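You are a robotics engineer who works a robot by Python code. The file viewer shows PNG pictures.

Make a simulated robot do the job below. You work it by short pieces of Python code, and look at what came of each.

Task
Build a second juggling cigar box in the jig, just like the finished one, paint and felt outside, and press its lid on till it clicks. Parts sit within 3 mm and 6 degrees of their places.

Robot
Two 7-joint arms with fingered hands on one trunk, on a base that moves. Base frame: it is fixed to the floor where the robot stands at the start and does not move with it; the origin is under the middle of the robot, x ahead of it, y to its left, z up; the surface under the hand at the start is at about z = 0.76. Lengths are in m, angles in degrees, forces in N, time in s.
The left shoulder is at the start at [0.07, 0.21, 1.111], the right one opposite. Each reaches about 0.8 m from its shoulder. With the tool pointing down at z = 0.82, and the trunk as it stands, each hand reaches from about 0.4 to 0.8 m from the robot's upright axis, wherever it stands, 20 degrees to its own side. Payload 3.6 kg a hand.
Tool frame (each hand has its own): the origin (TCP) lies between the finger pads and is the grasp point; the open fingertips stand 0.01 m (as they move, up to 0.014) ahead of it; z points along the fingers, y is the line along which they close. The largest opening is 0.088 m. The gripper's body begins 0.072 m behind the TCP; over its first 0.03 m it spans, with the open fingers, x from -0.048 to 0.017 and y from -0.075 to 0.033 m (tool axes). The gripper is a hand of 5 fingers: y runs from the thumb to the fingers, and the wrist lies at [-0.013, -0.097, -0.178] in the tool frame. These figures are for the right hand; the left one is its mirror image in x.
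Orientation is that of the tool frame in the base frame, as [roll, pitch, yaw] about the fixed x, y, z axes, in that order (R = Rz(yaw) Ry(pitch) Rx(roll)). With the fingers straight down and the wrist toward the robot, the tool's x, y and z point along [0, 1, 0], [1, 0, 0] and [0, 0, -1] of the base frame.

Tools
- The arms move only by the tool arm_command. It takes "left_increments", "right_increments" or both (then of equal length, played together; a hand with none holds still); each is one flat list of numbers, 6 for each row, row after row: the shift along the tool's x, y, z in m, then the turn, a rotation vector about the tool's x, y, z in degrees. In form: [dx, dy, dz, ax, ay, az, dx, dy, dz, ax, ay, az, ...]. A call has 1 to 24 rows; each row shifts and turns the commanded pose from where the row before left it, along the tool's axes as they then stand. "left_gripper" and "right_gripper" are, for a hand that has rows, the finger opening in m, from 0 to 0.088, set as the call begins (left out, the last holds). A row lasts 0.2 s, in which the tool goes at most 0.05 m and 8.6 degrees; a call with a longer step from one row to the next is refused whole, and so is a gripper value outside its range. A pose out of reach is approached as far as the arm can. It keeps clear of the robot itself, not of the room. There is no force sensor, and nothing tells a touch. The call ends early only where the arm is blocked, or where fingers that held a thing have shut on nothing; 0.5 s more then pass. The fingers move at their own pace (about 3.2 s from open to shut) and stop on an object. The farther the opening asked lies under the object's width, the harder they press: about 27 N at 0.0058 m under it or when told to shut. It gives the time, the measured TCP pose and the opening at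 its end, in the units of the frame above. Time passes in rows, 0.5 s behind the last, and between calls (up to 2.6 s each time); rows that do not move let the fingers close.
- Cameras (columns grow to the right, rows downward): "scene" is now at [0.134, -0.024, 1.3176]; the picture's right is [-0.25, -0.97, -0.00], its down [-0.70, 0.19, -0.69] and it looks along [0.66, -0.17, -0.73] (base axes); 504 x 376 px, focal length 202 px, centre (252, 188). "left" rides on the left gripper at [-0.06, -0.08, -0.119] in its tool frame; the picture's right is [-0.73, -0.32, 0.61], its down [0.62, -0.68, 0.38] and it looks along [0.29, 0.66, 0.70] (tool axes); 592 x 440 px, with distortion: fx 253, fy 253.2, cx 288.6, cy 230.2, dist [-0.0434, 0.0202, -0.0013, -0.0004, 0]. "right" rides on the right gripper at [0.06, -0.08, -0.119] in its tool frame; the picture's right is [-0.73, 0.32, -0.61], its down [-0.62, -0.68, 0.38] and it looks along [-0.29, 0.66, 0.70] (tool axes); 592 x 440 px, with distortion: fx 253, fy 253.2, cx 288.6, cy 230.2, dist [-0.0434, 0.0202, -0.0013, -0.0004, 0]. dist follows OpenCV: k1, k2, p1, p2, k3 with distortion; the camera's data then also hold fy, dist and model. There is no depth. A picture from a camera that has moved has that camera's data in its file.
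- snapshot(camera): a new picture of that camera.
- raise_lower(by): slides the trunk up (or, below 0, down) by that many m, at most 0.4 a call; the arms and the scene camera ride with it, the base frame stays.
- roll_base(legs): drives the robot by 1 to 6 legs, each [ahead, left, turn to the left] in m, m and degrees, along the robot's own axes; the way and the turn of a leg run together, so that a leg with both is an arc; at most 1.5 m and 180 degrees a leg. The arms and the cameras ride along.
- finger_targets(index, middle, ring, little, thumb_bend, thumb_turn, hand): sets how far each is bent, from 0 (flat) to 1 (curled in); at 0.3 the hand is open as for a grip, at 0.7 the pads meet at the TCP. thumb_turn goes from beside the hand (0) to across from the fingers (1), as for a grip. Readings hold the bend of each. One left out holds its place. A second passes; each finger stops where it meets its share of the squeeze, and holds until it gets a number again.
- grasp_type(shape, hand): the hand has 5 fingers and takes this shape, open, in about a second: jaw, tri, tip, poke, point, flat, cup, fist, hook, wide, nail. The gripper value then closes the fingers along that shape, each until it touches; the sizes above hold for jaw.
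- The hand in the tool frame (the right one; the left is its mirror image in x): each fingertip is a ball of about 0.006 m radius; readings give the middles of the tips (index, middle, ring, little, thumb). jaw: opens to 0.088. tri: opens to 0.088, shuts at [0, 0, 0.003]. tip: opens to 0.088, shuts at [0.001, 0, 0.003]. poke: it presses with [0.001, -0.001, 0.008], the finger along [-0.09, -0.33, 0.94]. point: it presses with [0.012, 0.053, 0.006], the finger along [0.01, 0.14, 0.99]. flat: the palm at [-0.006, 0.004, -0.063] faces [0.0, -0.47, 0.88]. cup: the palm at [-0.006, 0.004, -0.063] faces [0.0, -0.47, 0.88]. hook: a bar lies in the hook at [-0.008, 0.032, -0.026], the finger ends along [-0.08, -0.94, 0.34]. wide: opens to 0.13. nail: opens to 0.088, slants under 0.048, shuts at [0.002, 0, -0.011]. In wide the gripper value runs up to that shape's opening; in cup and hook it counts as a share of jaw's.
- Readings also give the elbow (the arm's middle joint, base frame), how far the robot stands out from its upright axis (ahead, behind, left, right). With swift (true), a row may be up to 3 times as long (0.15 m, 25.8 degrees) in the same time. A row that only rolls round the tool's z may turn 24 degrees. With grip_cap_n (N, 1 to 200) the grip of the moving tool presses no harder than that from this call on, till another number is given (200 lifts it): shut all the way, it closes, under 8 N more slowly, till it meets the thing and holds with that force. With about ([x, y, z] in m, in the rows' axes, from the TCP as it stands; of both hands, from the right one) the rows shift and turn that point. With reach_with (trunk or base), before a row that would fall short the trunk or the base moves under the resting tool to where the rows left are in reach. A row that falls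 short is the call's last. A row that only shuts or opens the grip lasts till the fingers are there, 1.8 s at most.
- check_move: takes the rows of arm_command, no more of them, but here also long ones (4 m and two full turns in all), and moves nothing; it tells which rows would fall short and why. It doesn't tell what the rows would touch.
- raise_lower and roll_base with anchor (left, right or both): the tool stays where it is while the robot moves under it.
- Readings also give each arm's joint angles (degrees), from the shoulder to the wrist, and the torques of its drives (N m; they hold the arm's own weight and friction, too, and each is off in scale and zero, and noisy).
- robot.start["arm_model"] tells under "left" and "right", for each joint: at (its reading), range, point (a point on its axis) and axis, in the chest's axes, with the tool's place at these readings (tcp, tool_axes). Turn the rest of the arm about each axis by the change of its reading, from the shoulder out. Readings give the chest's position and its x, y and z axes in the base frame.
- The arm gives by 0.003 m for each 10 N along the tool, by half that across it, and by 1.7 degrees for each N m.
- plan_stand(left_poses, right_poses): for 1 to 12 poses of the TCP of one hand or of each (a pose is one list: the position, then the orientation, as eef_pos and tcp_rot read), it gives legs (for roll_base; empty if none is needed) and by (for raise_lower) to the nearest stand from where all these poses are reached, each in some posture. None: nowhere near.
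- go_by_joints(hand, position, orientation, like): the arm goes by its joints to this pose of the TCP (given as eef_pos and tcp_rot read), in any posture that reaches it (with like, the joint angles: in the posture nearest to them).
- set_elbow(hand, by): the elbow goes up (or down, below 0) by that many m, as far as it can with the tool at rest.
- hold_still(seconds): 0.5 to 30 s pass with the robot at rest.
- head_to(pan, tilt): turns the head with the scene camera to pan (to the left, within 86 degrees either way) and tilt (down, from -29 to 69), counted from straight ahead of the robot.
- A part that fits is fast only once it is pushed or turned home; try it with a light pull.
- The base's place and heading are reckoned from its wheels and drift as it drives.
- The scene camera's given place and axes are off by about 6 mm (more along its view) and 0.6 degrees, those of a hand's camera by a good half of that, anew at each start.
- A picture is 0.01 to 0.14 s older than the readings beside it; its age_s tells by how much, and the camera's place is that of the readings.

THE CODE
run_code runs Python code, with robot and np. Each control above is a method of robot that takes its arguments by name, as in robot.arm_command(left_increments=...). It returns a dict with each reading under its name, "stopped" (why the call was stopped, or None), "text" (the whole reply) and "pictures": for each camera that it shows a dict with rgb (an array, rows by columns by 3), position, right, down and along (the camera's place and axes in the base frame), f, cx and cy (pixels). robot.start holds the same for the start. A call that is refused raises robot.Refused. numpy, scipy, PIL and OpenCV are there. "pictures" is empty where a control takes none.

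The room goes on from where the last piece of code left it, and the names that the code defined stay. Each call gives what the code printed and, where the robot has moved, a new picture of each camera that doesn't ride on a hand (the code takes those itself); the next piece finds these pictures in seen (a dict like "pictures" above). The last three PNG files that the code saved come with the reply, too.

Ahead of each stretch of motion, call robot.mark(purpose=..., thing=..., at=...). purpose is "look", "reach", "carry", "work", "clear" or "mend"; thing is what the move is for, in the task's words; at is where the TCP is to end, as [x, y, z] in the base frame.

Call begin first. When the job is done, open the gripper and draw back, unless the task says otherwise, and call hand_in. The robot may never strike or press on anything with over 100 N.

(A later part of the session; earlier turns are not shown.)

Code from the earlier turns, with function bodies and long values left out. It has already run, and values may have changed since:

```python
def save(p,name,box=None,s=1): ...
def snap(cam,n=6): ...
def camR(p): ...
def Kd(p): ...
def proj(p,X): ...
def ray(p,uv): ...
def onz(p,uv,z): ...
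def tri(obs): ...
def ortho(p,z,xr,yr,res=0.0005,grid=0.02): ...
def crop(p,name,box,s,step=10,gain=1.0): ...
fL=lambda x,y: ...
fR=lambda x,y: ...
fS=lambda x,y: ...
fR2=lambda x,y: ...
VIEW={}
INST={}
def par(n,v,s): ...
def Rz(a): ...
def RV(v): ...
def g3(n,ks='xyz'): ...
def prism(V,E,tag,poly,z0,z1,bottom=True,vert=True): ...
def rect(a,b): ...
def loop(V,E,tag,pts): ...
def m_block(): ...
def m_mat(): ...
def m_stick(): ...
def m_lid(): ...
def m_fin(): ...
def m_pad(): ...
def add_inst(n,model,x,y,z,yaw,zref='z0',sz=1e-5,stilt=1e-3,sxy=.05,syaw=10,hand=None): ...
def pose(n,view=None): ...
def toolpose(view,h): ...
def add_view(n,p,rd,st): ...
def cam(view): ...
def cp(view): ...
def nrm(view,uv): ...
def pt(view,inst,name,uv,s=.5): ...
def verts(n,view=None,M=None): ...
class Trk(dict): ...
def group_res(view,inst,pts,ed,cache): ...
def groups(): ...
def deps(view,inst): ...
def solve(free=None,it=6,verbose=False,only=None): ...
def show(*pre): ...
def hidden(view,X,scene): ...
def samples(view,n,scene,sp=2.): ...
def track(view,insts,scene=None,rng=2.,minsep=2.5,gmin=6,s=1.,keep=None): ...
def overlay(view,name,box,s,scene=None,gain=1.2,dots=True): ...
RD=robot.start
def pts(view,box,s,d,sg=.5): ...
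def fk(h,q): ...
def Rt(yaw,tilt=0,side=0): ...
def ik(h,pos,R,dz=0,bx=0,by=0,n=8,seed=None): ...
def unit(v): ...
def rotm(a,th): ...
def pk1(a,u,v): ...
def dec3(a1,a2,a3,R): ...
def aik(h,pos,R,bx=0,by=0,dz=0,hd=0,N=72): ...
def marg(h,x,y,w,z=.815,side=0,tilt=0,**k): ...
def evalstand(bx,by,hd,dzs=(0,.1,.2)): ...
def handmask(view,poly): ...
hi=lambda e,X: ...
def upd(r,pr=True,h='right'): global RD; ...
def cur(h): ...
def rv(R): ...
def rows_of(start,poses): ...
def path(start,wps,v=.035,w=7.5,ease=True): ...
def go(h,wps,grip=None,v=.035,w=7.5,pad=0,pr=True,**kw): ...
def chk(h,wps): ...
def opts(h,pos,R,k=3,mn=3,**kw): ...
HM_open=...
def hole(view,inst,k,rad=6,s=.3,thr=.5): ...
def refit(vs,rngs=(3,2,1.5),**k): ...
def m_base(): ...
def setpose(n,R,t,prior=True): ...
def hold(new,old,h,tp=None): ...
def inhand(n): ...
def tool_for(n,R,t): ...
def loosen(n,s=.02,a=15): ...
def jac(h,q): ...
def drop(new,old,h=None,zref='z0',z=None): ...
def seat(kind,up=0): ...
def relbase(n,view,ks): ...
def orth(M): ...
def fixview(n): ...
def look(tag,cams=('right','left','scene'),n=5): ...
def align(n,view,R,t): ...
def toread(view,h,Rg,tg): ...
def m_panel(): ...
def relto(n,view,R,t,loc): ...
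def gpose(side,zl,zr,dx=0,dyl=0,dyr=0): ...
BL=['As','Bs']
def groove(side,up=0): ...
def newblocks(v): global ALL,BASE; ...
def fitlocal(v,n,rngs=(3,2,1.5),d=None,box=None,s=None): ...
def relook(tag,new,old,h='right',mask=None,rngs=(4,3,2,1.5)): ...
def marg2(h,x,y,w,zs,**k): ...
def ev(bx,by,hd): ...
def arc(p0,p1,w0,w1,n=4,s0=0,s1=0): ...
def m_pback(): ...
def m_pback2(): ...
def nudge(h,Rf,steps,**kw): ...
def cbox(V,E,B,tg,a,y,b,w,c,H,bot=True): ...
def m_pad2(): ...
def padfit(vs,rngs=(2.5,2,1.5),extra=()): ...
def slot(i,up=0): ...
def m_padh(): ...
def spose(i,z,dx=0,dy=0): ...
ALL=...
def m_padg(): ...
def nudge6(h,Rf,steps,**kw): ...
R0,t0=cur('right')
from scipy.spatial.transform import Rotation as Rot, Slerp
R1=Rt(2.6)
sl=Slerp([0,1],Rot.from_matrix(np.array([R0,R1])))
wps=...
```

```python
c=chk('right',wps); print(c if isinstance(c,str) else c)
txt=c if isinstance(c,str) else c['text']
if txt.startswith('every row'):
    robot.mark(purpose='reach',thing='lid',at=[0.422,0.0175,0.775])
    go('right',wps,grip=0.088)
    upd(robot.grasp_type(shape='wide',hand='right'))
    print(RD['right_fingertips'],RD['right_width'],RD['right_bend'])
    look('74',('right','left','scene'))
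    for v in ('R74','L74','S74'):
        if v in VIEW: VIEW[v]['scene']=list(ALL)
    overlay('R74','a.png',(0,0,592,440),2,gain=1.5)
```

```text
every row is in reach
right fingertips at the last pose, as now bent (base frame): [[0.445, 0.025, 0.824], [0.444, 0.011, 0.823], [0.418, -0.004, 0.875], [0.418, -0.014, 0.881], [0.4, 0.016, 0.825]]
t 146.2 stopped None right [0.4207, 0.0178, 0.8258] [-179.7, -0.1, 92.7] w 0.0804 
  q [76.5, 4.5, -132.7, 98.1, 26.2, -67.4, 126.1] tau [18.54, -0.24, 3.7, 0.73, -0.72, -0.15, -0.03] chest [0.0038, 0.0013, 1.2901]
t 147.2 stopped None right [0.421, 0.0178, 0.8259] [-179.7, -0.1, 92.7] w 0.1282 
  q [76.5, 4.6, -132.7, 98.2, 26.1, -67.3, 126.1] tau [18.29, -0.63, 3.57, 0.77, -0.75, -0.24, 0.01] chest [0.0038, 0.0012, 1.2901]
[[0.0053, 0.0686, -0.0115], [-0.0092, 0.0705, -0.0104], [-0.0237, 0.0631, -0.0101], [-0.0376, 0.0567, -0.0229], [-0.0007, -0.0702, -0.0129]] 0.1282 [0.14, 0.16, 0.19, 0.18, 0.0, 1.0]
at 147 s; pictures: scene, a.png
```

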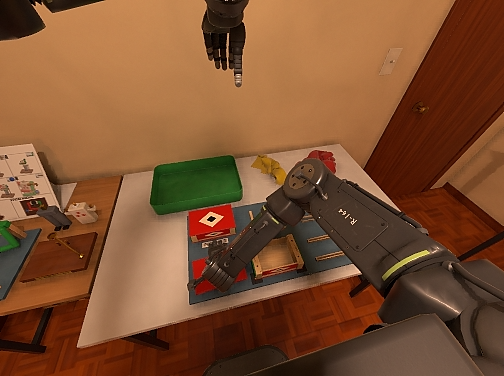

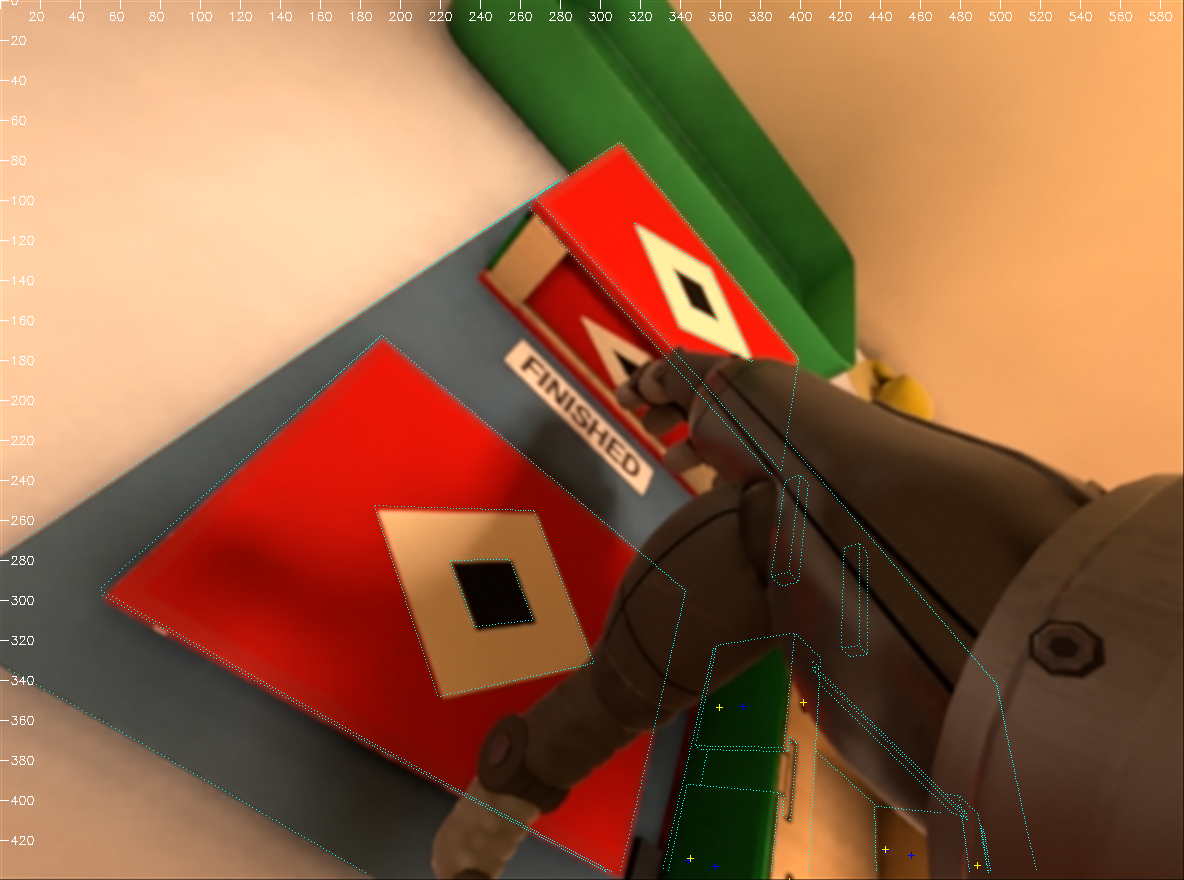

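```python
crop(VIEW['R74'],'a.png',(30,240,170,360),8,gain=1.8)
crop(VIEW['R74'],'b.png',(220,60,380,220),7,gain=1.2)
crop(VIEW['L74'],'c.png',(0,0,592,440),2,step=20,gain=1.3)
print([v for v in VIEW if 'insts' in VIEW[v] and 'lid' in VIEW[v]['insts']])
```

```text
['R33', 'R34', 'R35', 'R36', 'R37', 'R38', 'R39', 'R40', 'R42', 'R43', 'R44', 'R45', 'R46', 'R47', 'R48', 'R52', 'R53', 'R54', 'R55', 'R56', 'R57', 'R61', 'R62', 'R63', 'R64', 'R65', 'R66', 'R67', 'R68', 'R69', 'R70', 'R71', 'R72']
at 147 s; pictures: a.png, b.png, c.png
```

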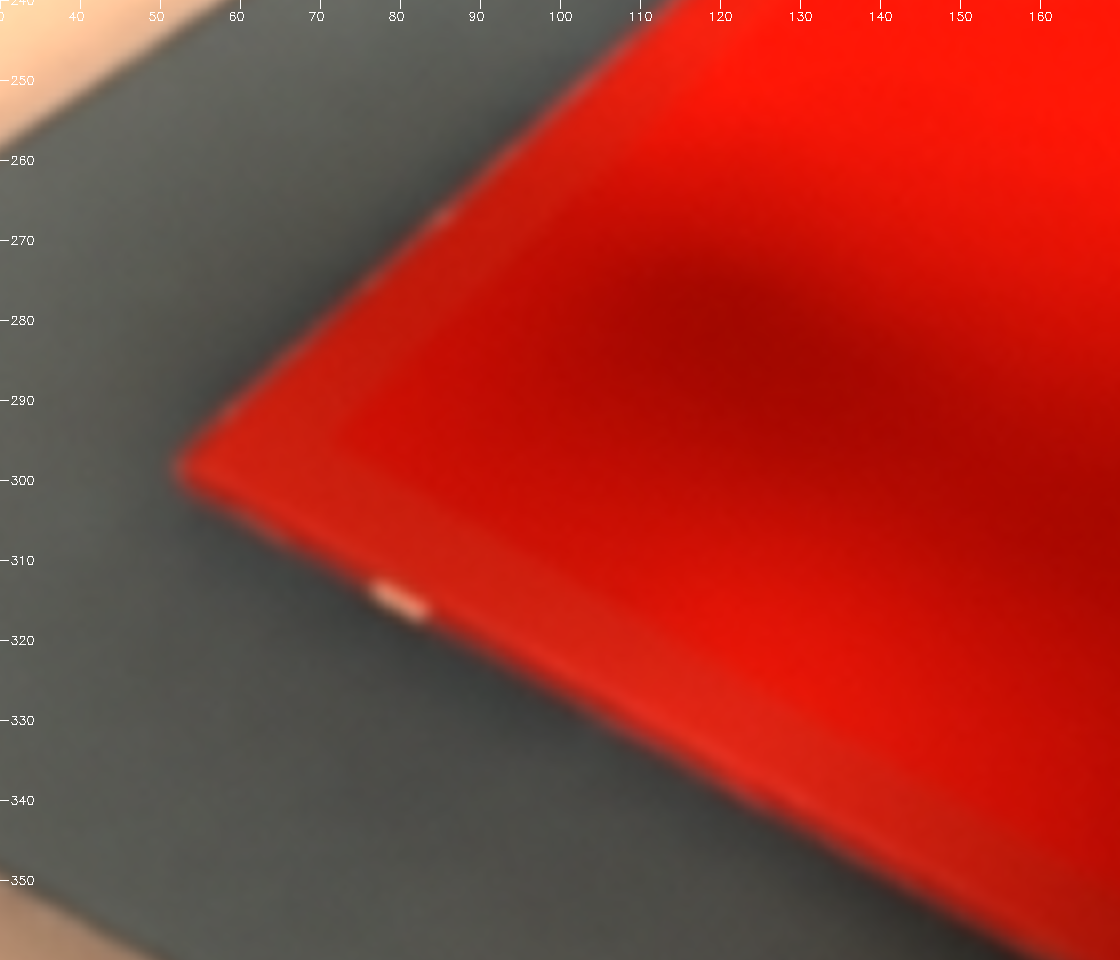

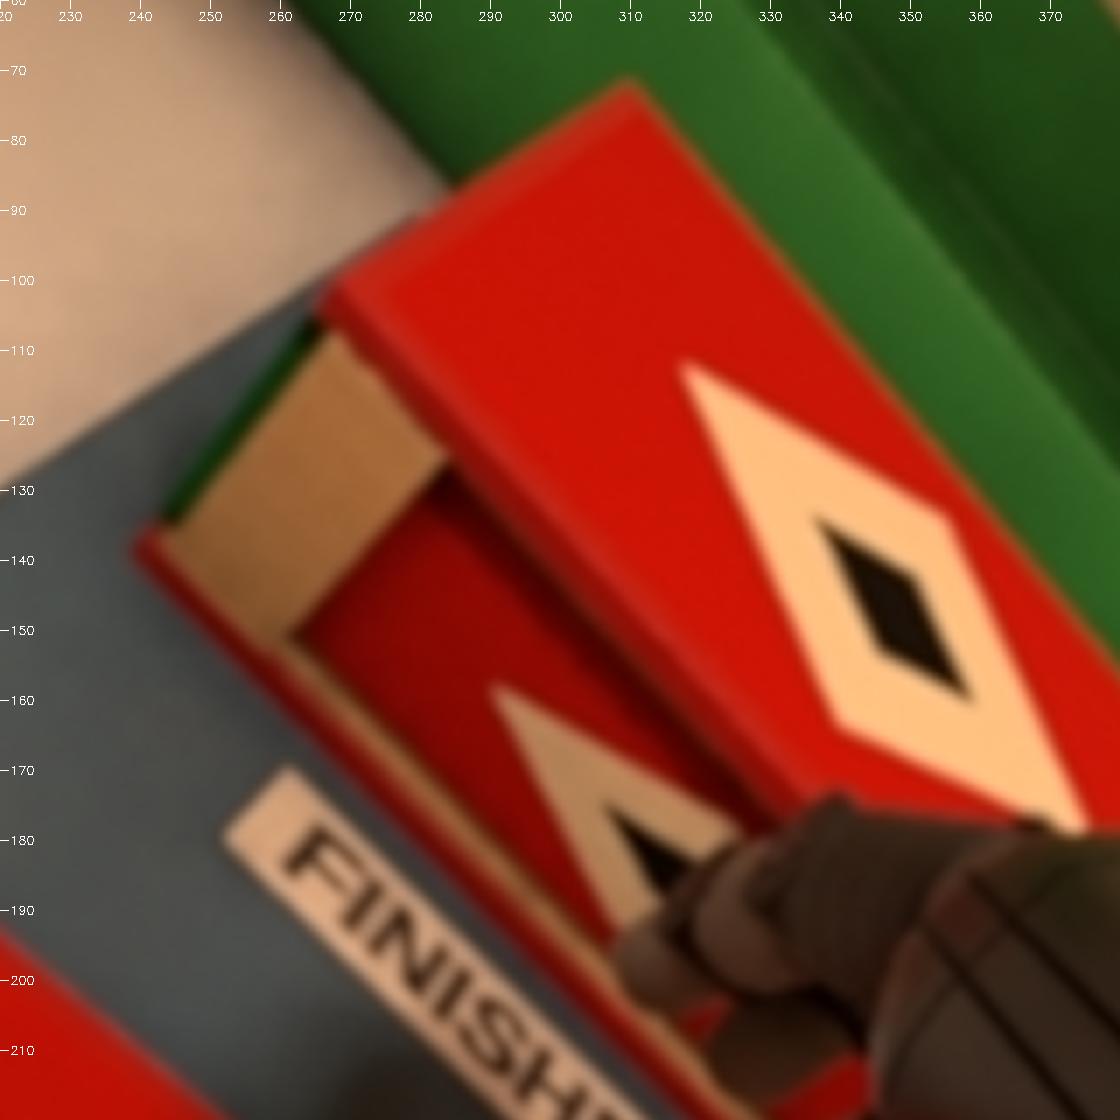

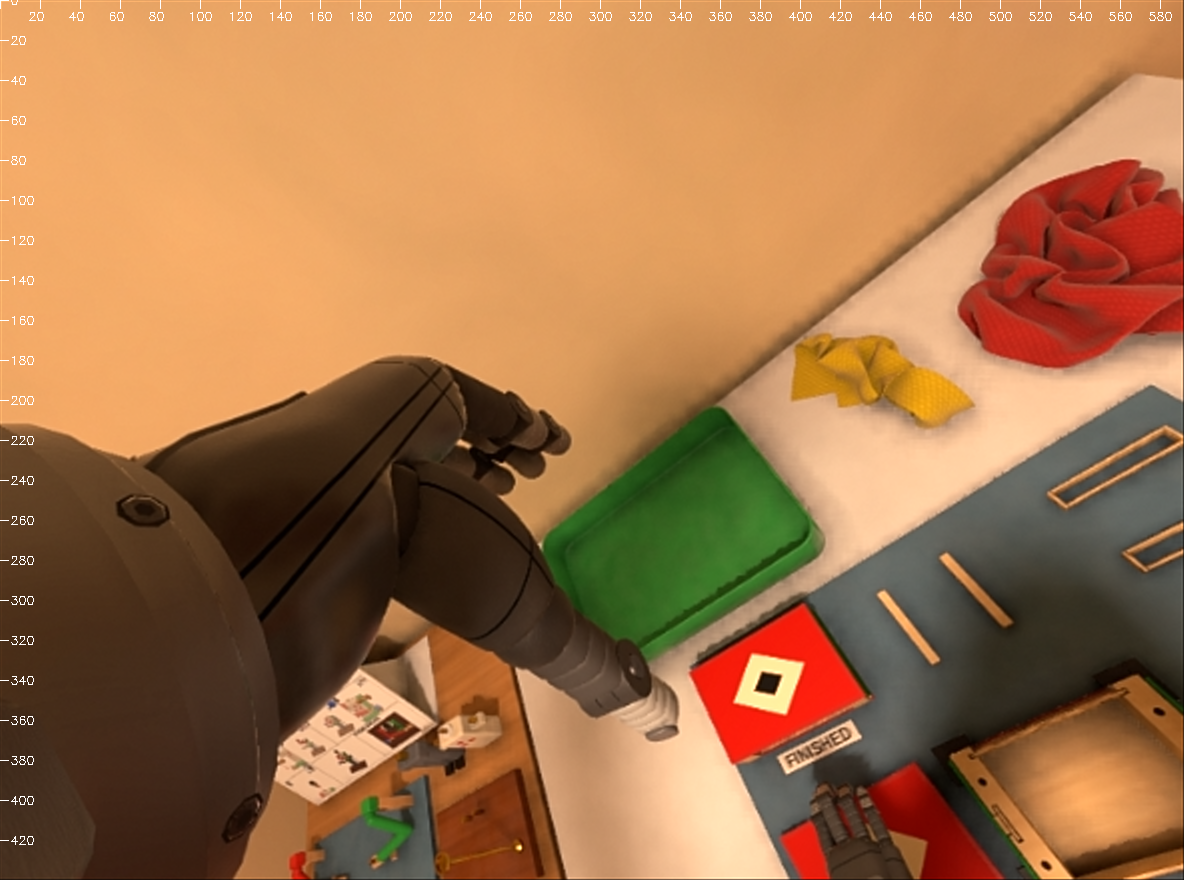

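```python
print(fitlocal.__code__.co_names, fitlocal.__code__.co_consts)
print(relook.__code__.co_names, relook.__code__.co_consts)
print(HM_open)
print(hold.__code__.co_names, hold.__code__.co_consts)
show('lid')
```

```text
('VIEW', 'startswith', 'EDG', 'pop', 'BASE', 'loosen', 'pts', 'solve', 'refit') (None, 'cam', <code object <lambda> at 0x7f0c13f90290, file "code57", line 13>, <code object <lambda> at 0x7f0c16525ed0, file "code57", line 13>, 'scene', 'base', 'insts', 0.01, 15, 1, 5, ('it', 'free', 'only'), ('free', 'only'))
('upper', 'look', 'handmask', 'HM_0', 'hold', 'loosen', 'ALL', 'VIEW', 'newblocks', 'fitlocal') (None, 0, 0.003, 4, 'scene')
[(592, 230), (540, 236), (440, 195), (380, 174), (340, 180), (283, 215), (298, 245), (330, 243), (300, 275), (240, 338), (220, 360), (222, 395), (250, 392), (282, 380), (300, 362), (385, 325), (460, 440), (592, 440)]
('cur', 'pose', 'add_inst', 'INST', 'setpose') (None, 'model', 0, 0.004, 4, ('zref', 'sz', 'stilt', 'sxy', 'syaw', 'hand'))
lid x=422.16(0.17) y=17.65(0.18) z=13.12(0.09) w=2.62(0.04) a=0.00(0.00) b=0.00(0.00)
at 147 s; pictures: none, as the robot has not moved
```

```python
HM_W=[(592,230),(540,236),(440,195),(380,172),(336,170),(304,192),(310,208),(334,238),(352,240),(312,275),(292,335),(236,364),(210,425),(210,440),(260,440),(290,400),(350,352),(392,326),(460,440),(592,440)]
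handmask('R74',HM_W)
Rl,tl=pose('lid')
add_inst('lid2',INST['lid']['model'],tl[0],tl[1],0.0131,2.6,sz=0.003,stilt=0.001)
VIEW['R74']['scene']=[n for n in ALL if n!='lid']+['lid2']
fitlocal('R74','lid2',(3,2,1.5))
show('lid2'); print(pose('lid2'))
overlay('R74','a.png',(30,150,360,440),4,gain=1.5)
print(toread('R74','right',*pose('lid2')))
```

```text
lid2 x=422.42(0.11) y=16.62(0.09) z=12.97(0.17) w=2.85(0.10) a=0.00(0.00) b=0.00(0.00)
(array([[ 0.9988, -0.0497,  0.    ],
       [ 0.0497,  0.9988,  0.    ],
       [ 0.    ,  0.    ,  1.    ]]), array([0.4224, 0.0166, 0.7838]))
(array([[ 0.9988, -0.0493, -0.0012],
       [ 0.0493,  0.9988,  0.0017],
       [ 0.0011, -0.0018,  1.    ]]), array([0.4219, 0.0159, 0.7833]))
at 147 s; pictures: a.png
```

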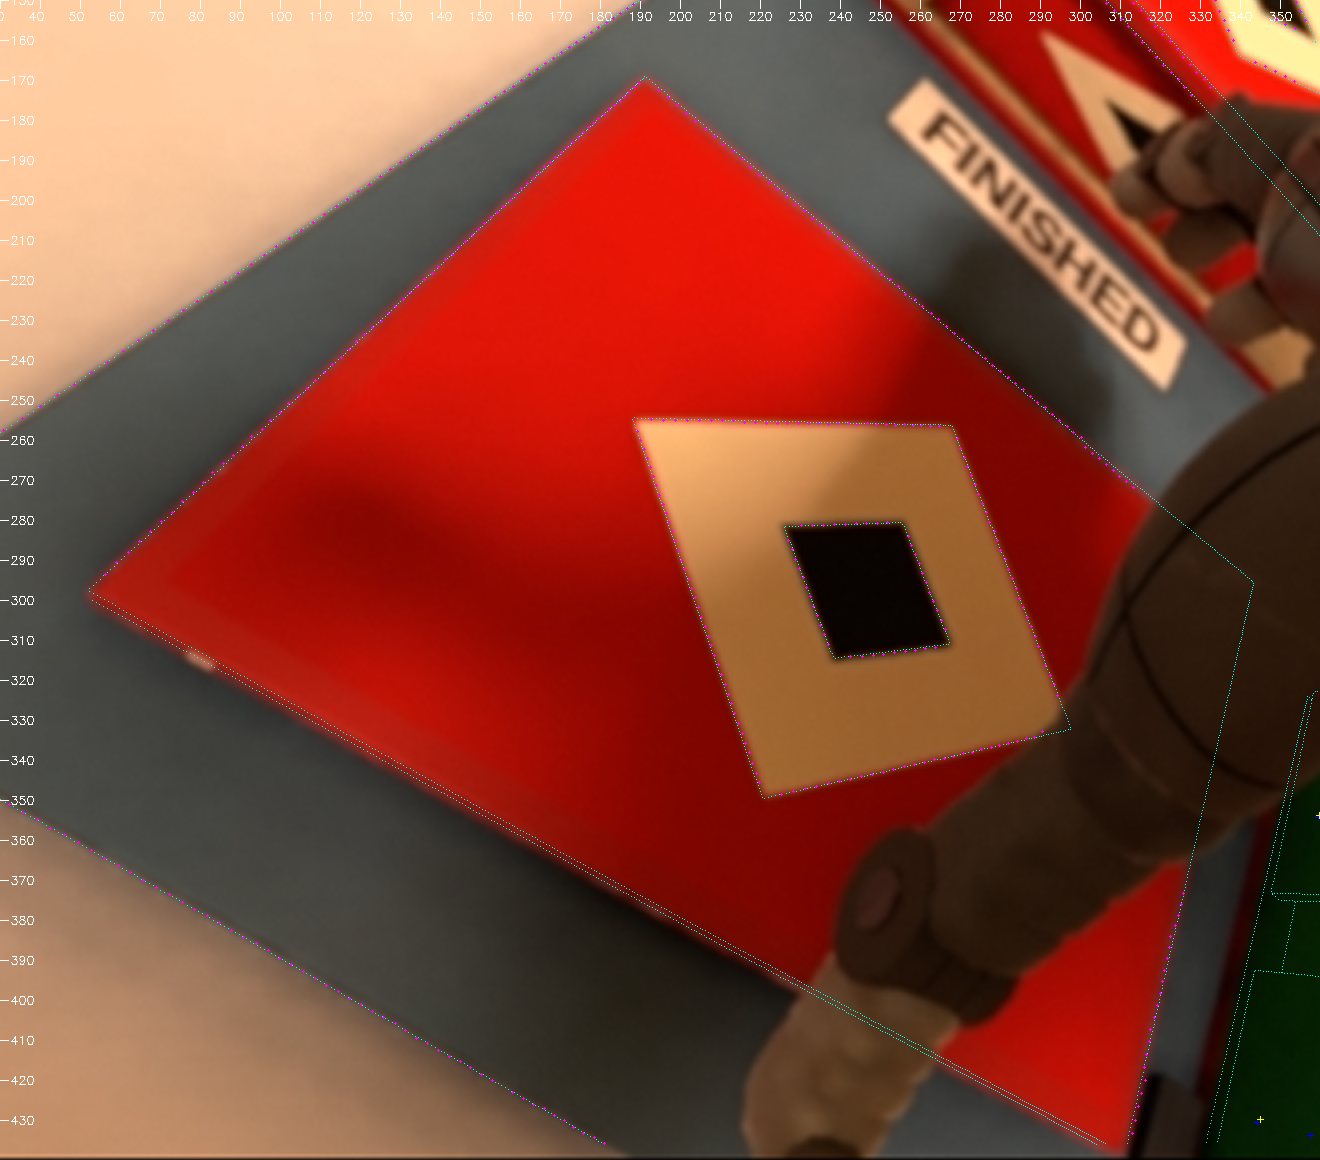

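```python
import cv2
V=VIEW['R74']
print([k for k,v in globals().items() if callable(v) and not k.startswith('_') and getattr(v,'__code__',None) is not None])
crop(V,'a.png',(190,320,330,440),8,gain=2.2)
crop(V,'b.png',(290,160,390,250),11,gain=2.2)
crop(VIEW['S74'],'c.png',(175,235,265,315),12,gain=1.6)
```

```text
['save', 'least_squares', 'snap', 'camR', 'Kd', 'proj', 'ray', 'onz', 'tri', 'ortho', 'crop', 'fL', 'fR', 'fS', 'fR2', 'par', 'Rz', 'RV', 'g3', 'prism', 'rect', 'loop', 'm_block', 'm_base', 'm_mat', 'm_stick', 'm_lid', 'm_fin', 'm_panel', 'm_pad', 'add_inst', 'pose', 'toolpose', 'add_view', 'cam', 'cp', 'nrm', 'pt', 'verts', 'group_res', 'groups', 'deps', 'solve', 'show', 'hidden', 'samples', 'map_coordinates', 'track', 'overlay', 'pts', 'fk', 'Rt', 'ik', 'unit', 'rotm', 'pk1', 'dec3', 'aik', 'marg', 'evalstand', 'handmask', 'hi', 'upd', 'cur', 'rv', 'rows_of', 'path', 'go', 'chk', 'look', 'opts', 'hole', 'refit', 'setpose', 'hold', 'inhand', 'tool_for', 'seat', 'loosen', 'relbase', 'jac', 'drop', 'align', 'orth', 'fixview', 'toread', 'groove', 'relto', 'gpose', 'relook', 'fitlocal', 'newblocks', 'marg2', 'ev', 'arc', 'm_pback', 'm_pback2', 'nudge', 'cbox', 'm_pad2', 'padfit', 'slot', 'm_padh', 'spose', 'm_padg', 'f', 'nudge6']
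at 147 s; pictures: a.png, b.png, c.png
```

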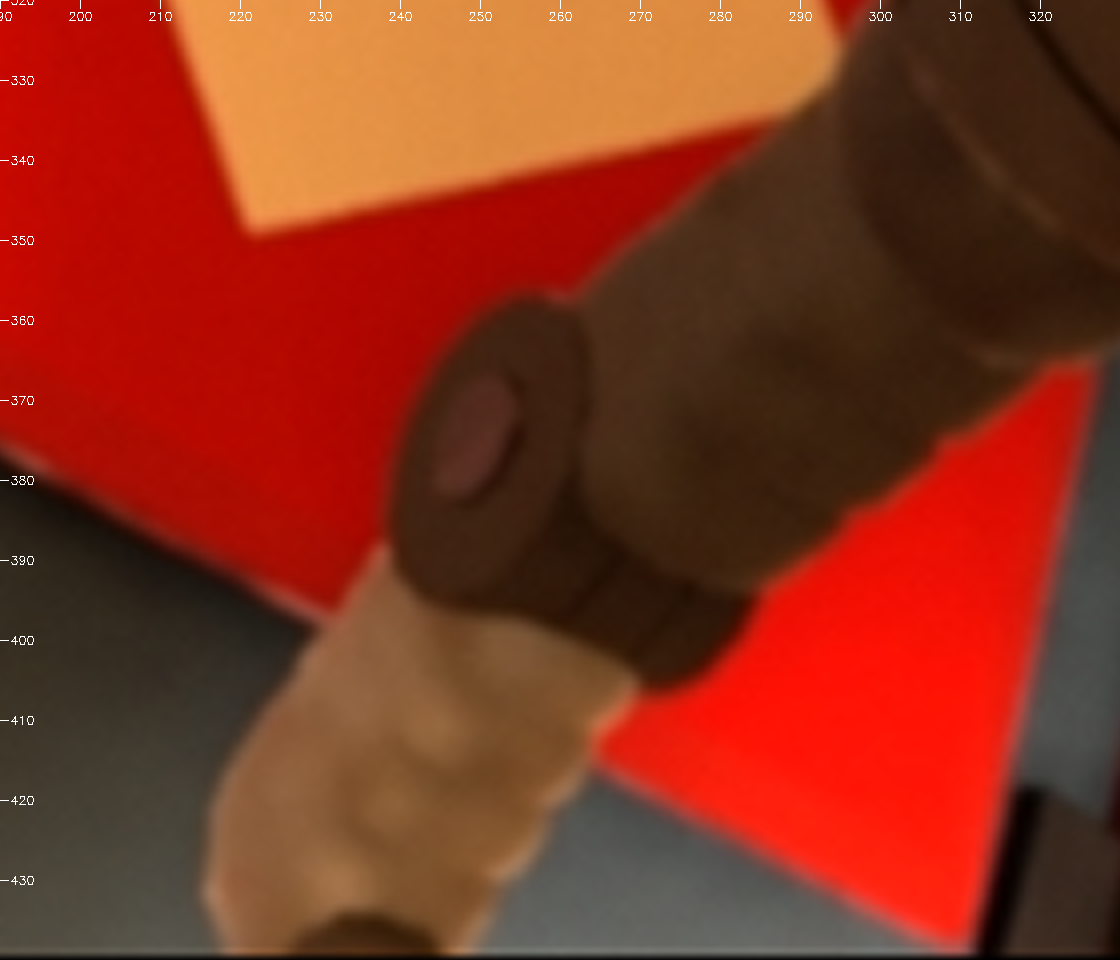

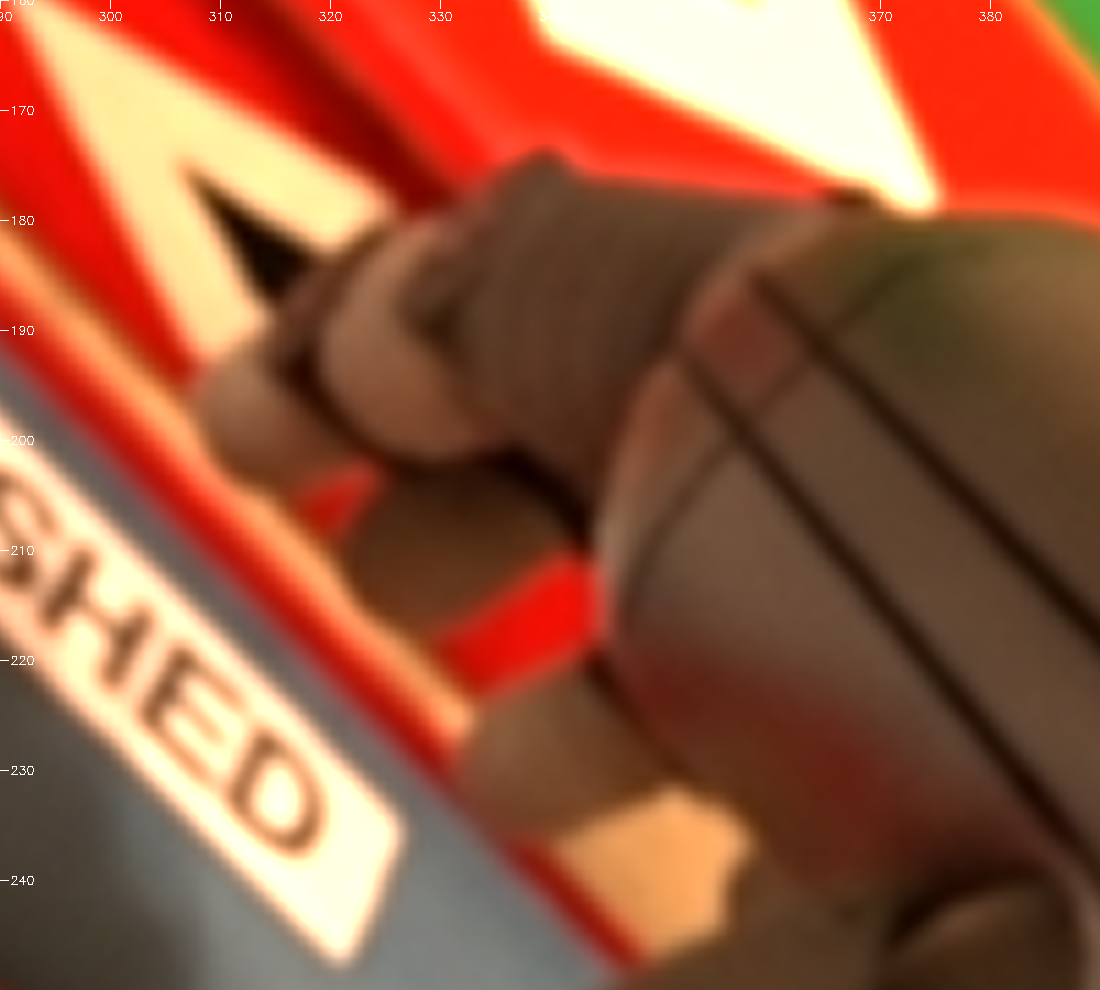

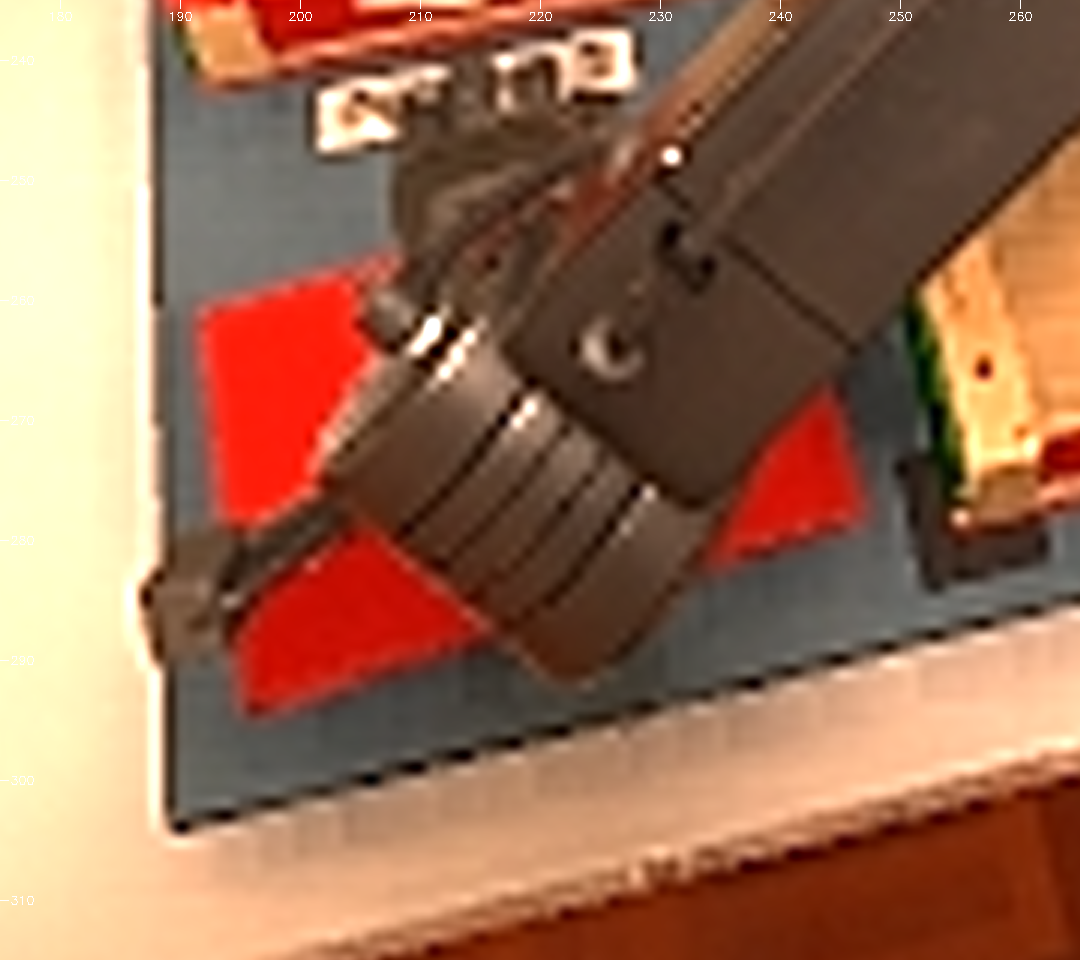

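```python
Cp=np.array([0.06,-0.08,-0.119]); Cr=np.array([[-0.73,0.32,-0.61],[-0.62,-0.68,0.38],[-0.29,0.66,0.70]])
Rh,th=cur('right')
Cr=np.array([V['right'],V['down'],V['along']])@Rh; Cp=Rh.T@(np.array(V['position'])-th); print(Cp)
K=np.array([[253,0,288.6],[0,253.2,230.2],[0,0,1]]); Dd=np.array([-0.0434,0.0202,-0.0013,-0.0004,0])
def tproj(X):
    Xc=(np.atleast_2d(X)-Cp)@Cr.T
    return cv2.projectPoints(Xc,np.zeros(3),np.zeros(3),K,Dd)[0].reshape(-1,2)
def tplane(px,x):
    u=cv2.undistortPoints(np.array([[px]],float),K,Dd).ravel(); d=Cr.T@np.array([u[0],u[1],1])
    return Cp+d*(x-Cp[0])/d[0]
print(tproj(np.array(RD['right_fingertips'])))
for px in [(262,382),(290,362),(310,345),(233,430)]:
    print(px,[np.round(tplane(px,x)*1000,1) for x in (-0.001,0.002)])
for px,x in [((314,198),0.005),((324,190),0.006),((336,186),0.008),((328,212),-0.009),((338,206),-0.009),((338,230),-0.0237),((348,226),-0.023)]:
    print(px,np.round(tplane(px,x)*1000,1))
```

```text
[ 0.0605 -0.0795 -0.1196]
[[318.6224 196.6776]
 [331.2544 208.3643]
 [341.6743 226.7929]
 [365.6408 237.6717]
 [244.8369 414.088 ]]
(262, 382) [array([ -1. , -57.9, -16.2]), array([  2. , -59. , -21.3])]
(290, 362) [array([ -1. , -49.8, -31.1]), array([  2. , -51.3, -35.4])]
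(310, 345) [array([ -1. , -43.5, -40.4]), array([  2. , -45.3, -44.3])]
(233, 430) [array([ -1. , -76.2,  -8.1]), array([  2. , -76.3, -13.5])]
(314, 198) [ 5.  72.8 -4.5]
(324, 190) [  6.   71.9 -16.8]
(336, 186) [  8.   59.3 -34.1]
(328, 212) [-9.  67.5 -8. ]
(338, 206) [ -9.   67.4 -18.4]
(338, 230) [-23.7  61.4  -6.7]
(348, 226) [-23.   58.7 -18. ]
at 147 s; pictures: none, as the robot has not moved
```

```python
r=robot.snapshot(camera='right')
print({k:r[k] for k in r if k.startswith('right')})
def drawtips(p,tips,name,box=(0,0,592,440),s=2,gain=1.6):
    im=np.clip(p['rgb'].astype(float)*gain,0,255).astype(np.uint8)[box[1]:box[3],box[0]:box[2]]
    im=cv2.resize(im,None,fx=s,fy=s,interpolation=cv2.INTER_CUBIC).copy()
    for c in np.array(tips):
        d=c-Cp; d/=np.linalg.norm(d); a=np.cross(d,[0,0,1.]); a/=np.linalg.norm(a); b=np.cross(d,a)
        q=tproj(np.array([c+0.006*(np.cos(t)*a+np.sin(t)*b) for t in np.linspace(0,6.28,40)]))
        for u in q: cv2.circle(im,(int((u[0]-box[0]+.5)*s),int((u[1]-box[1]+.5)*s)),1,(0,255,255),-1)
    from PIL import Image; Image.fromarray(im).save(name)
drawtips(r['pictures']['right'],r['right_fingertips'],'a.png',(180,150,400,440),4)
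```

```text
{}
Traceback (most recent call last):
  File "code109", line 11, in <module>
    drawtips(r['pictures']['right'],r['right_fingertips'],'a.png',(180,150,400,440),4)
                                    ~^^^^^^^^^^^^^^^^^^^^
KeyError: 'right_fingertips'
at 147 s; pictures: none, as the robot has not moved
```

```python
print(r.keys(), r['text'][:300])
c=robot.check_move(right_increments=[0,0,0,0,0,0]); print(c['text'])
drawtips(r['pictures']['right'],RD['right_fingertips'],'a.png',(180,150,400,440),4)
print([np.round(th+Rh@np.array(x),4) for x in RD['right_fingertips']])
```

```text
dict_keys(['stopped', 'text', 'taken', 'pictures']) taken
every row is in reach
right fingertips at the last pose, as now bent (base frame): [[0.492, 0.025, 0.837], [0.493, 0.011, 0.836], [0.487, -0.004, 0.836], [0.481, -0.018, 0.85], [0.352, 0.014, 0.84]]
[array([0.4893, 0.0263, 0.837 ]), array([0.4919, 0.0119, 0.8359]), array([ 0.4852, -0.0029,  0.8356]), array([ 0.4795, -0.0171,  0.8484]), array([0.351 , 0.0138, 0.8392])]
at 147 s; pictures: scene, a.png
```

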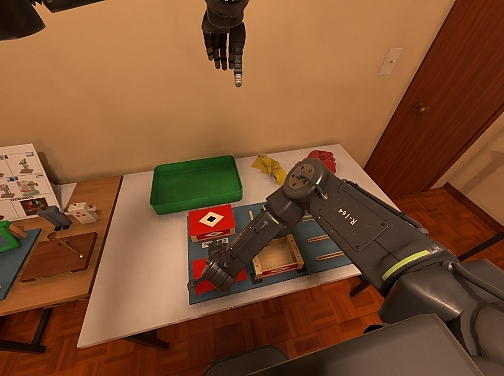

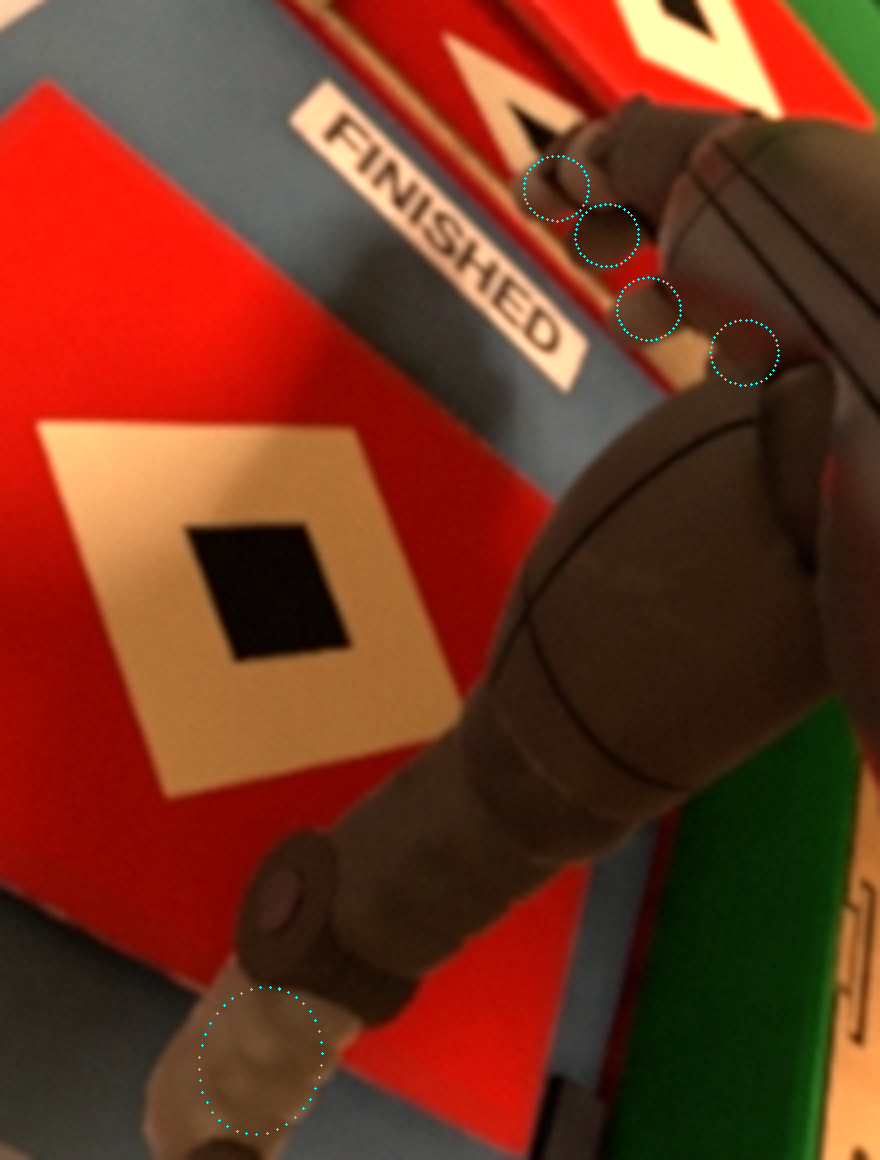

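```python
rows=[]
for v in VIEW:
    if v.startswith('R') and 'read' in VIEW[v]:
        rd=VIEW[v]['read']
        try: rows.append((v,rd.get('right_shape'),rd.get('right_width'),rd.get('right_bend'),rd['right_fingertips'][4],rd['right_fingertips'][0]))
        except Exception as e: rows.append((v,type(rd)))
for x in rows: print(x)
```

```text
('R0', <class 'dict'>)
('R1', <class 'dict'>)
('R2', <class 'dict'>)
('R3', <class 'dict'>)
('R4', <class 'dict'>)
('R5', <class 'dict'>)
('R6', <class 'dict'>)
('R7', <class 'dict'>)
('R8', <class 'dict'>)
('R9', <class 'dict'>)
('R10', <class 'dict'>)
('R11', <class 'dict'>)
('R12', <class 'dict'>)
('R13', <class 'dict'>)
('R14', <class 'dict'>)
('R15', <class 'dict'>)
('R16', <class 'dict'>)
('R17', <class 'dict'>)
('R18', <class 'dict'>)
('R19', <class 'dict'>)
('R20', <class 'dict'>)
('R21', <class 'dict'>)
('R22', <class 'dict'>)
('R23', <class 'dict'>)
('R24', <class 'dict'>)
('R25', <class 'dict'>)
('R26', <class 'dict'>)
('R27', <class 'dict'>)
('R28', <class 'dict'>)
('R29', <class 'dict'>)
('R30', <class 'dict'>)
('R31', <class 'dict'>)
('R32', <class 'dict'>)
('R33', <class 'dict'>)
('R34', <class 'dict'>)
('R35', <class 'dict'>)
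('R36', <class 'dict'>)
('R37', <class 'dict'>)
('R38', <class 'dict'>)
('R39', <class 'dict'>)
('R40', <class 'dict'>)
('R41', <class 'dict'>)
('R42', <class 'dict'>)
('R43', <class 'dict'>)
('R44', <class 'dict'>)
('R45', <class 'dict'>)
('R46', <class 'dict'>)
('R47', <class 'dict'>)
('R48', <class 'dict'>)
('R49', <class 'dict'>)
('R50', <class 'dict'>)
('R51', <class 'dict'>)
('R52', <class 'dict'>)
('R53', <class 'dict'>)
('R54', <class 'dict'>)
('R55', <class 'dict'>)
('R56', <class 'dict'>)
('R57', <class 'dict'>)
('R58', <class 'dict'>)
('R59', <class 'dict'>)
('R60', <class 'dict'>)
('R61', <class 'dict'>)
('R62', <class 'dict'>)
('R63', <class 'dict'>)
('R64', <class 'dict'>)
('R65', <class 'dict'>)
('R66', <class 'dict'>)
('R67', <class 'dict'>)
('R68', <class 'dict'>)
('R69', <class 'dict'>)
('R70', <class 'dict'>)
('R71', <class 'dict'>)
('R72', <class 'dict'>)
('R73', <class 'dict'>)
('R74', <class 'dict'>)
at 147 s; pictures: none, as the robot has not moved
```

```python
print(VIEW['R60']['read'])
from PIL import Image
def tile(vs,box,s,name,gain=1.8,cols=3):
    ims=[]
    for v in vs:
        crop(VIEW[v],'t.png',box,s,step=20,gain=gain); im=np.array(Image.open('t.png').convert('RGB')).copy()
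        cv2.putText(im,v,(30,50),0,0.8,(255,255,0),2); ims.append(im)
    while len(ims)%cols: ims.append(ims[0]*0)
    Image.fromarray(np.vstack([np.hstack(ims[i:i+cols]) for i in range(0,len(ims),cols)])).save(name)
tile(['R0','R2','R58','R59','R60','R69'],(190,170,390,440),2,'a.png')
```

```text
{'right': (array([[ 0.0051,  0.9986, -0.0535],
       [ 0.9747, -0.0169, -0.2227],
       [-0.2233, -0.051 , -0.9734]]), array([ 0.6302, -0.4081,  0.8058]))}
at 147 s; pictures: t.png, a.png
```

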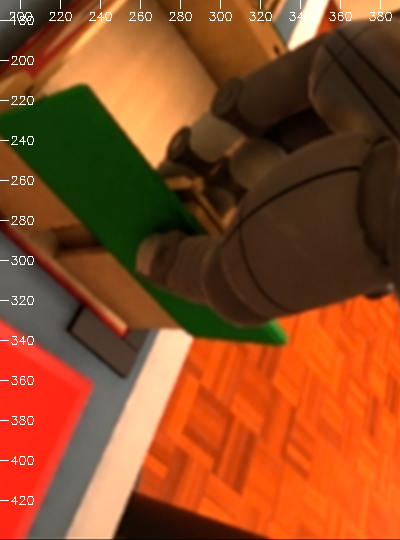

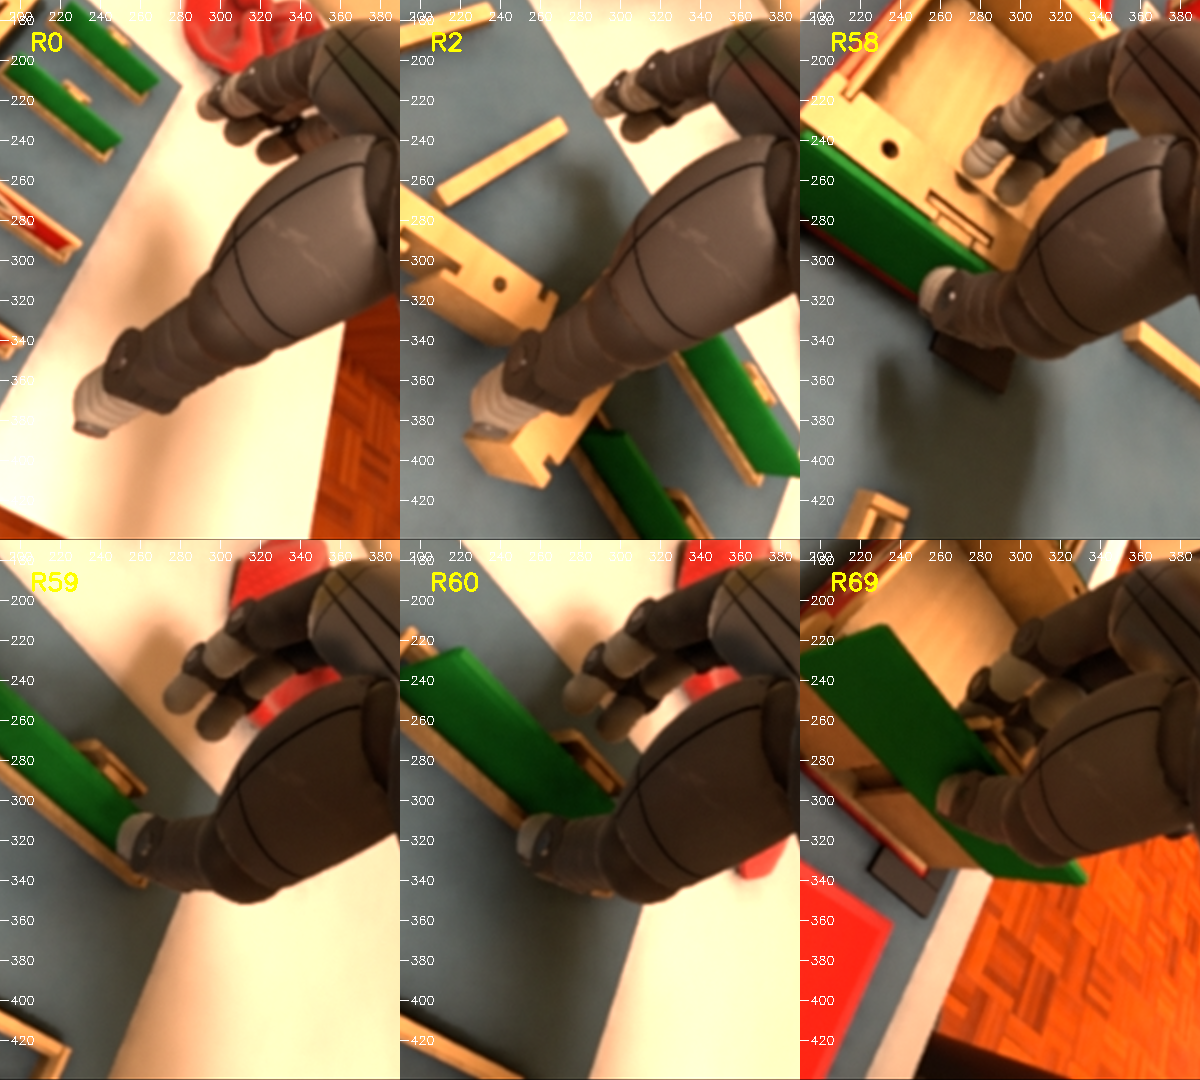

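```python
obs={'wide':((262,382),(-0.0702,-0.0129)),'open':((260,355),(-0.05,0.001)),'30':((268,326),(-0.022,0.002)),'7':((277,303),(-0.0095,0.003))}
for x in (-0.001,0.001,0.003,0.005):
    print('x',x)
    for k,(px,T) in obs.items():
        J=tplane(px,x); d=np.array(T)-J[1:]
        print('  ',k,np.round(J*1000,1),round(np.linalg.norm(d)*1000,1),round(np.degrees(np.arctan2(-d[0],d[1])),1))
drawtips(VIEW['R0'],[[0.005, 0.049, 0.002], [-0.009, 0.05, 0.003], [-0.023, 0.05, 0], [-0.036, 0.048, -0.016], [0, -0.05, 0.001]],'a.png',(200,180,380,400),5,gain=1.2)
```

```text
x -0.001
   wide [ -1.  -57.9 -16.2] 12.7 74.8
   open [ -1.  -46.2  -5.8] 7.8 29.3
   30 [ -1.  -30.7  -2.2] 9.7 -64.2
   7 [ -1.  -16.7  -1.8] 8.6 -56.2
x 0.001
   wide [  1.  -58.6 -19.6] 13.4 60.0
   open [  1.  -47.2  -9.5] 10.9 14.6
   30 [  1.  -32.3  -6. ] 13.0 -52.0
   7 [  1.  -18.7  -5.6] 12.6 -46.8
x 0.003
   wide [  3.  -59.3 -23. ] 14.8 47.3
   open [  3.  -48.3 -13.2] 14.3 6.7
   30 [  3.  -33.9  -9.9] 16.8 -45.0
   7 [  3.  -20.7  -9.5] 16.8 -42.1
x 0.005
   wide [  5.  -60.  -26.3] 16.9 37.2
   open [  5.  -49.4 -17. ] 18.0 1.9
   30 [  5.  -35.5 -13.7] 20.7 -40.7
   7 [  5.  -22.8 -13.3] 21.0 -39.2
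at 147 s; pictures: a.png
```

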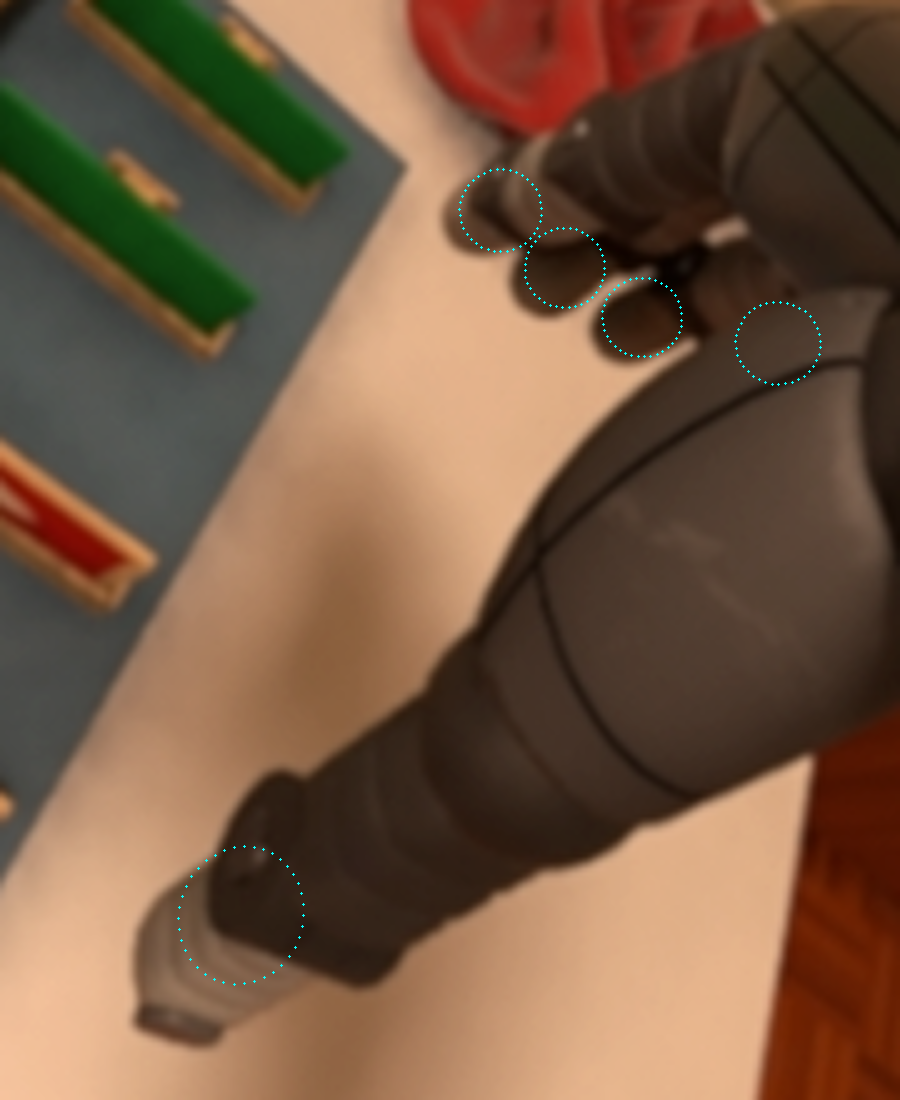

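```python
robot.mark(purpose='reach',thing='lid',at=[0.417,0.0166,0.7745])
upd(robot.finger_targets(ring=0.1,little=0.08,hand='right'))
print(RD['right_fingertips'],RD['right_bend'])
Rg=Rt(2.83)@Rot.from_euler('x',3.4,degrees=True).as_matrix()
ft=np.array(RD['right_fingertips'])
if ft[:3,1].min()>0.0675 and ft[4,1]<-0.066:
    wps=[(Rg,np.array([0.417,0.0166,0.797])),(Rg,np.array([0.417,0.0166,0.783])),(Rg,np.array([0.417,0.0166,0.7745]))]
    go('right',wps,v=0.02,grip_cap_n=10)
    print(RD['right_fingertips'],RD['right_bend'])
    look('75',('right',))
    handmask('R75',HM_W)
    VIEW['R75']['scene']=[n for n in ALL if n!='lid']+['lid2']
    fitlocal('R75','lid2',(3,2,1.5))
    Rl,tl=toread('R75','right',*pose('lid2')); Rh,th=cur('right')
    print(tl); print([np.round(Rl.T@(th+Rh@np.array(x)-tl)*1000,1) for x in RD['right_fingertips']])
    overlay('R75','a.png',(0,0,592,440),2,gain=1.5)
```

```text
t 148.1 stopped None right [0.4209, 0.0178, 0.8259] [-179.7, -0.1, 92.7] w 0.1266 
  q [76.5, 4.6, -132.7, 98.2, 26.1, -67.3, 126.1] tau [17.91, -0.51, 3.55, 0.7, -0.59, -0.18, 0.0] chest [0.0038, 0.0012, 1.2901]
[[0.0061, 0.0702, -0.0118], [-0.0085, 0.0714, -0.0109], [-0.0254, 0.0634, -0.008], [-0.0419, 0.0588, -0.0246], [0.0, -0.0705, -0.0129]] [0.13, 0.15, 0.2, 0.11, 0.0, 1.0]
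at 148 s; pictures: scene
```

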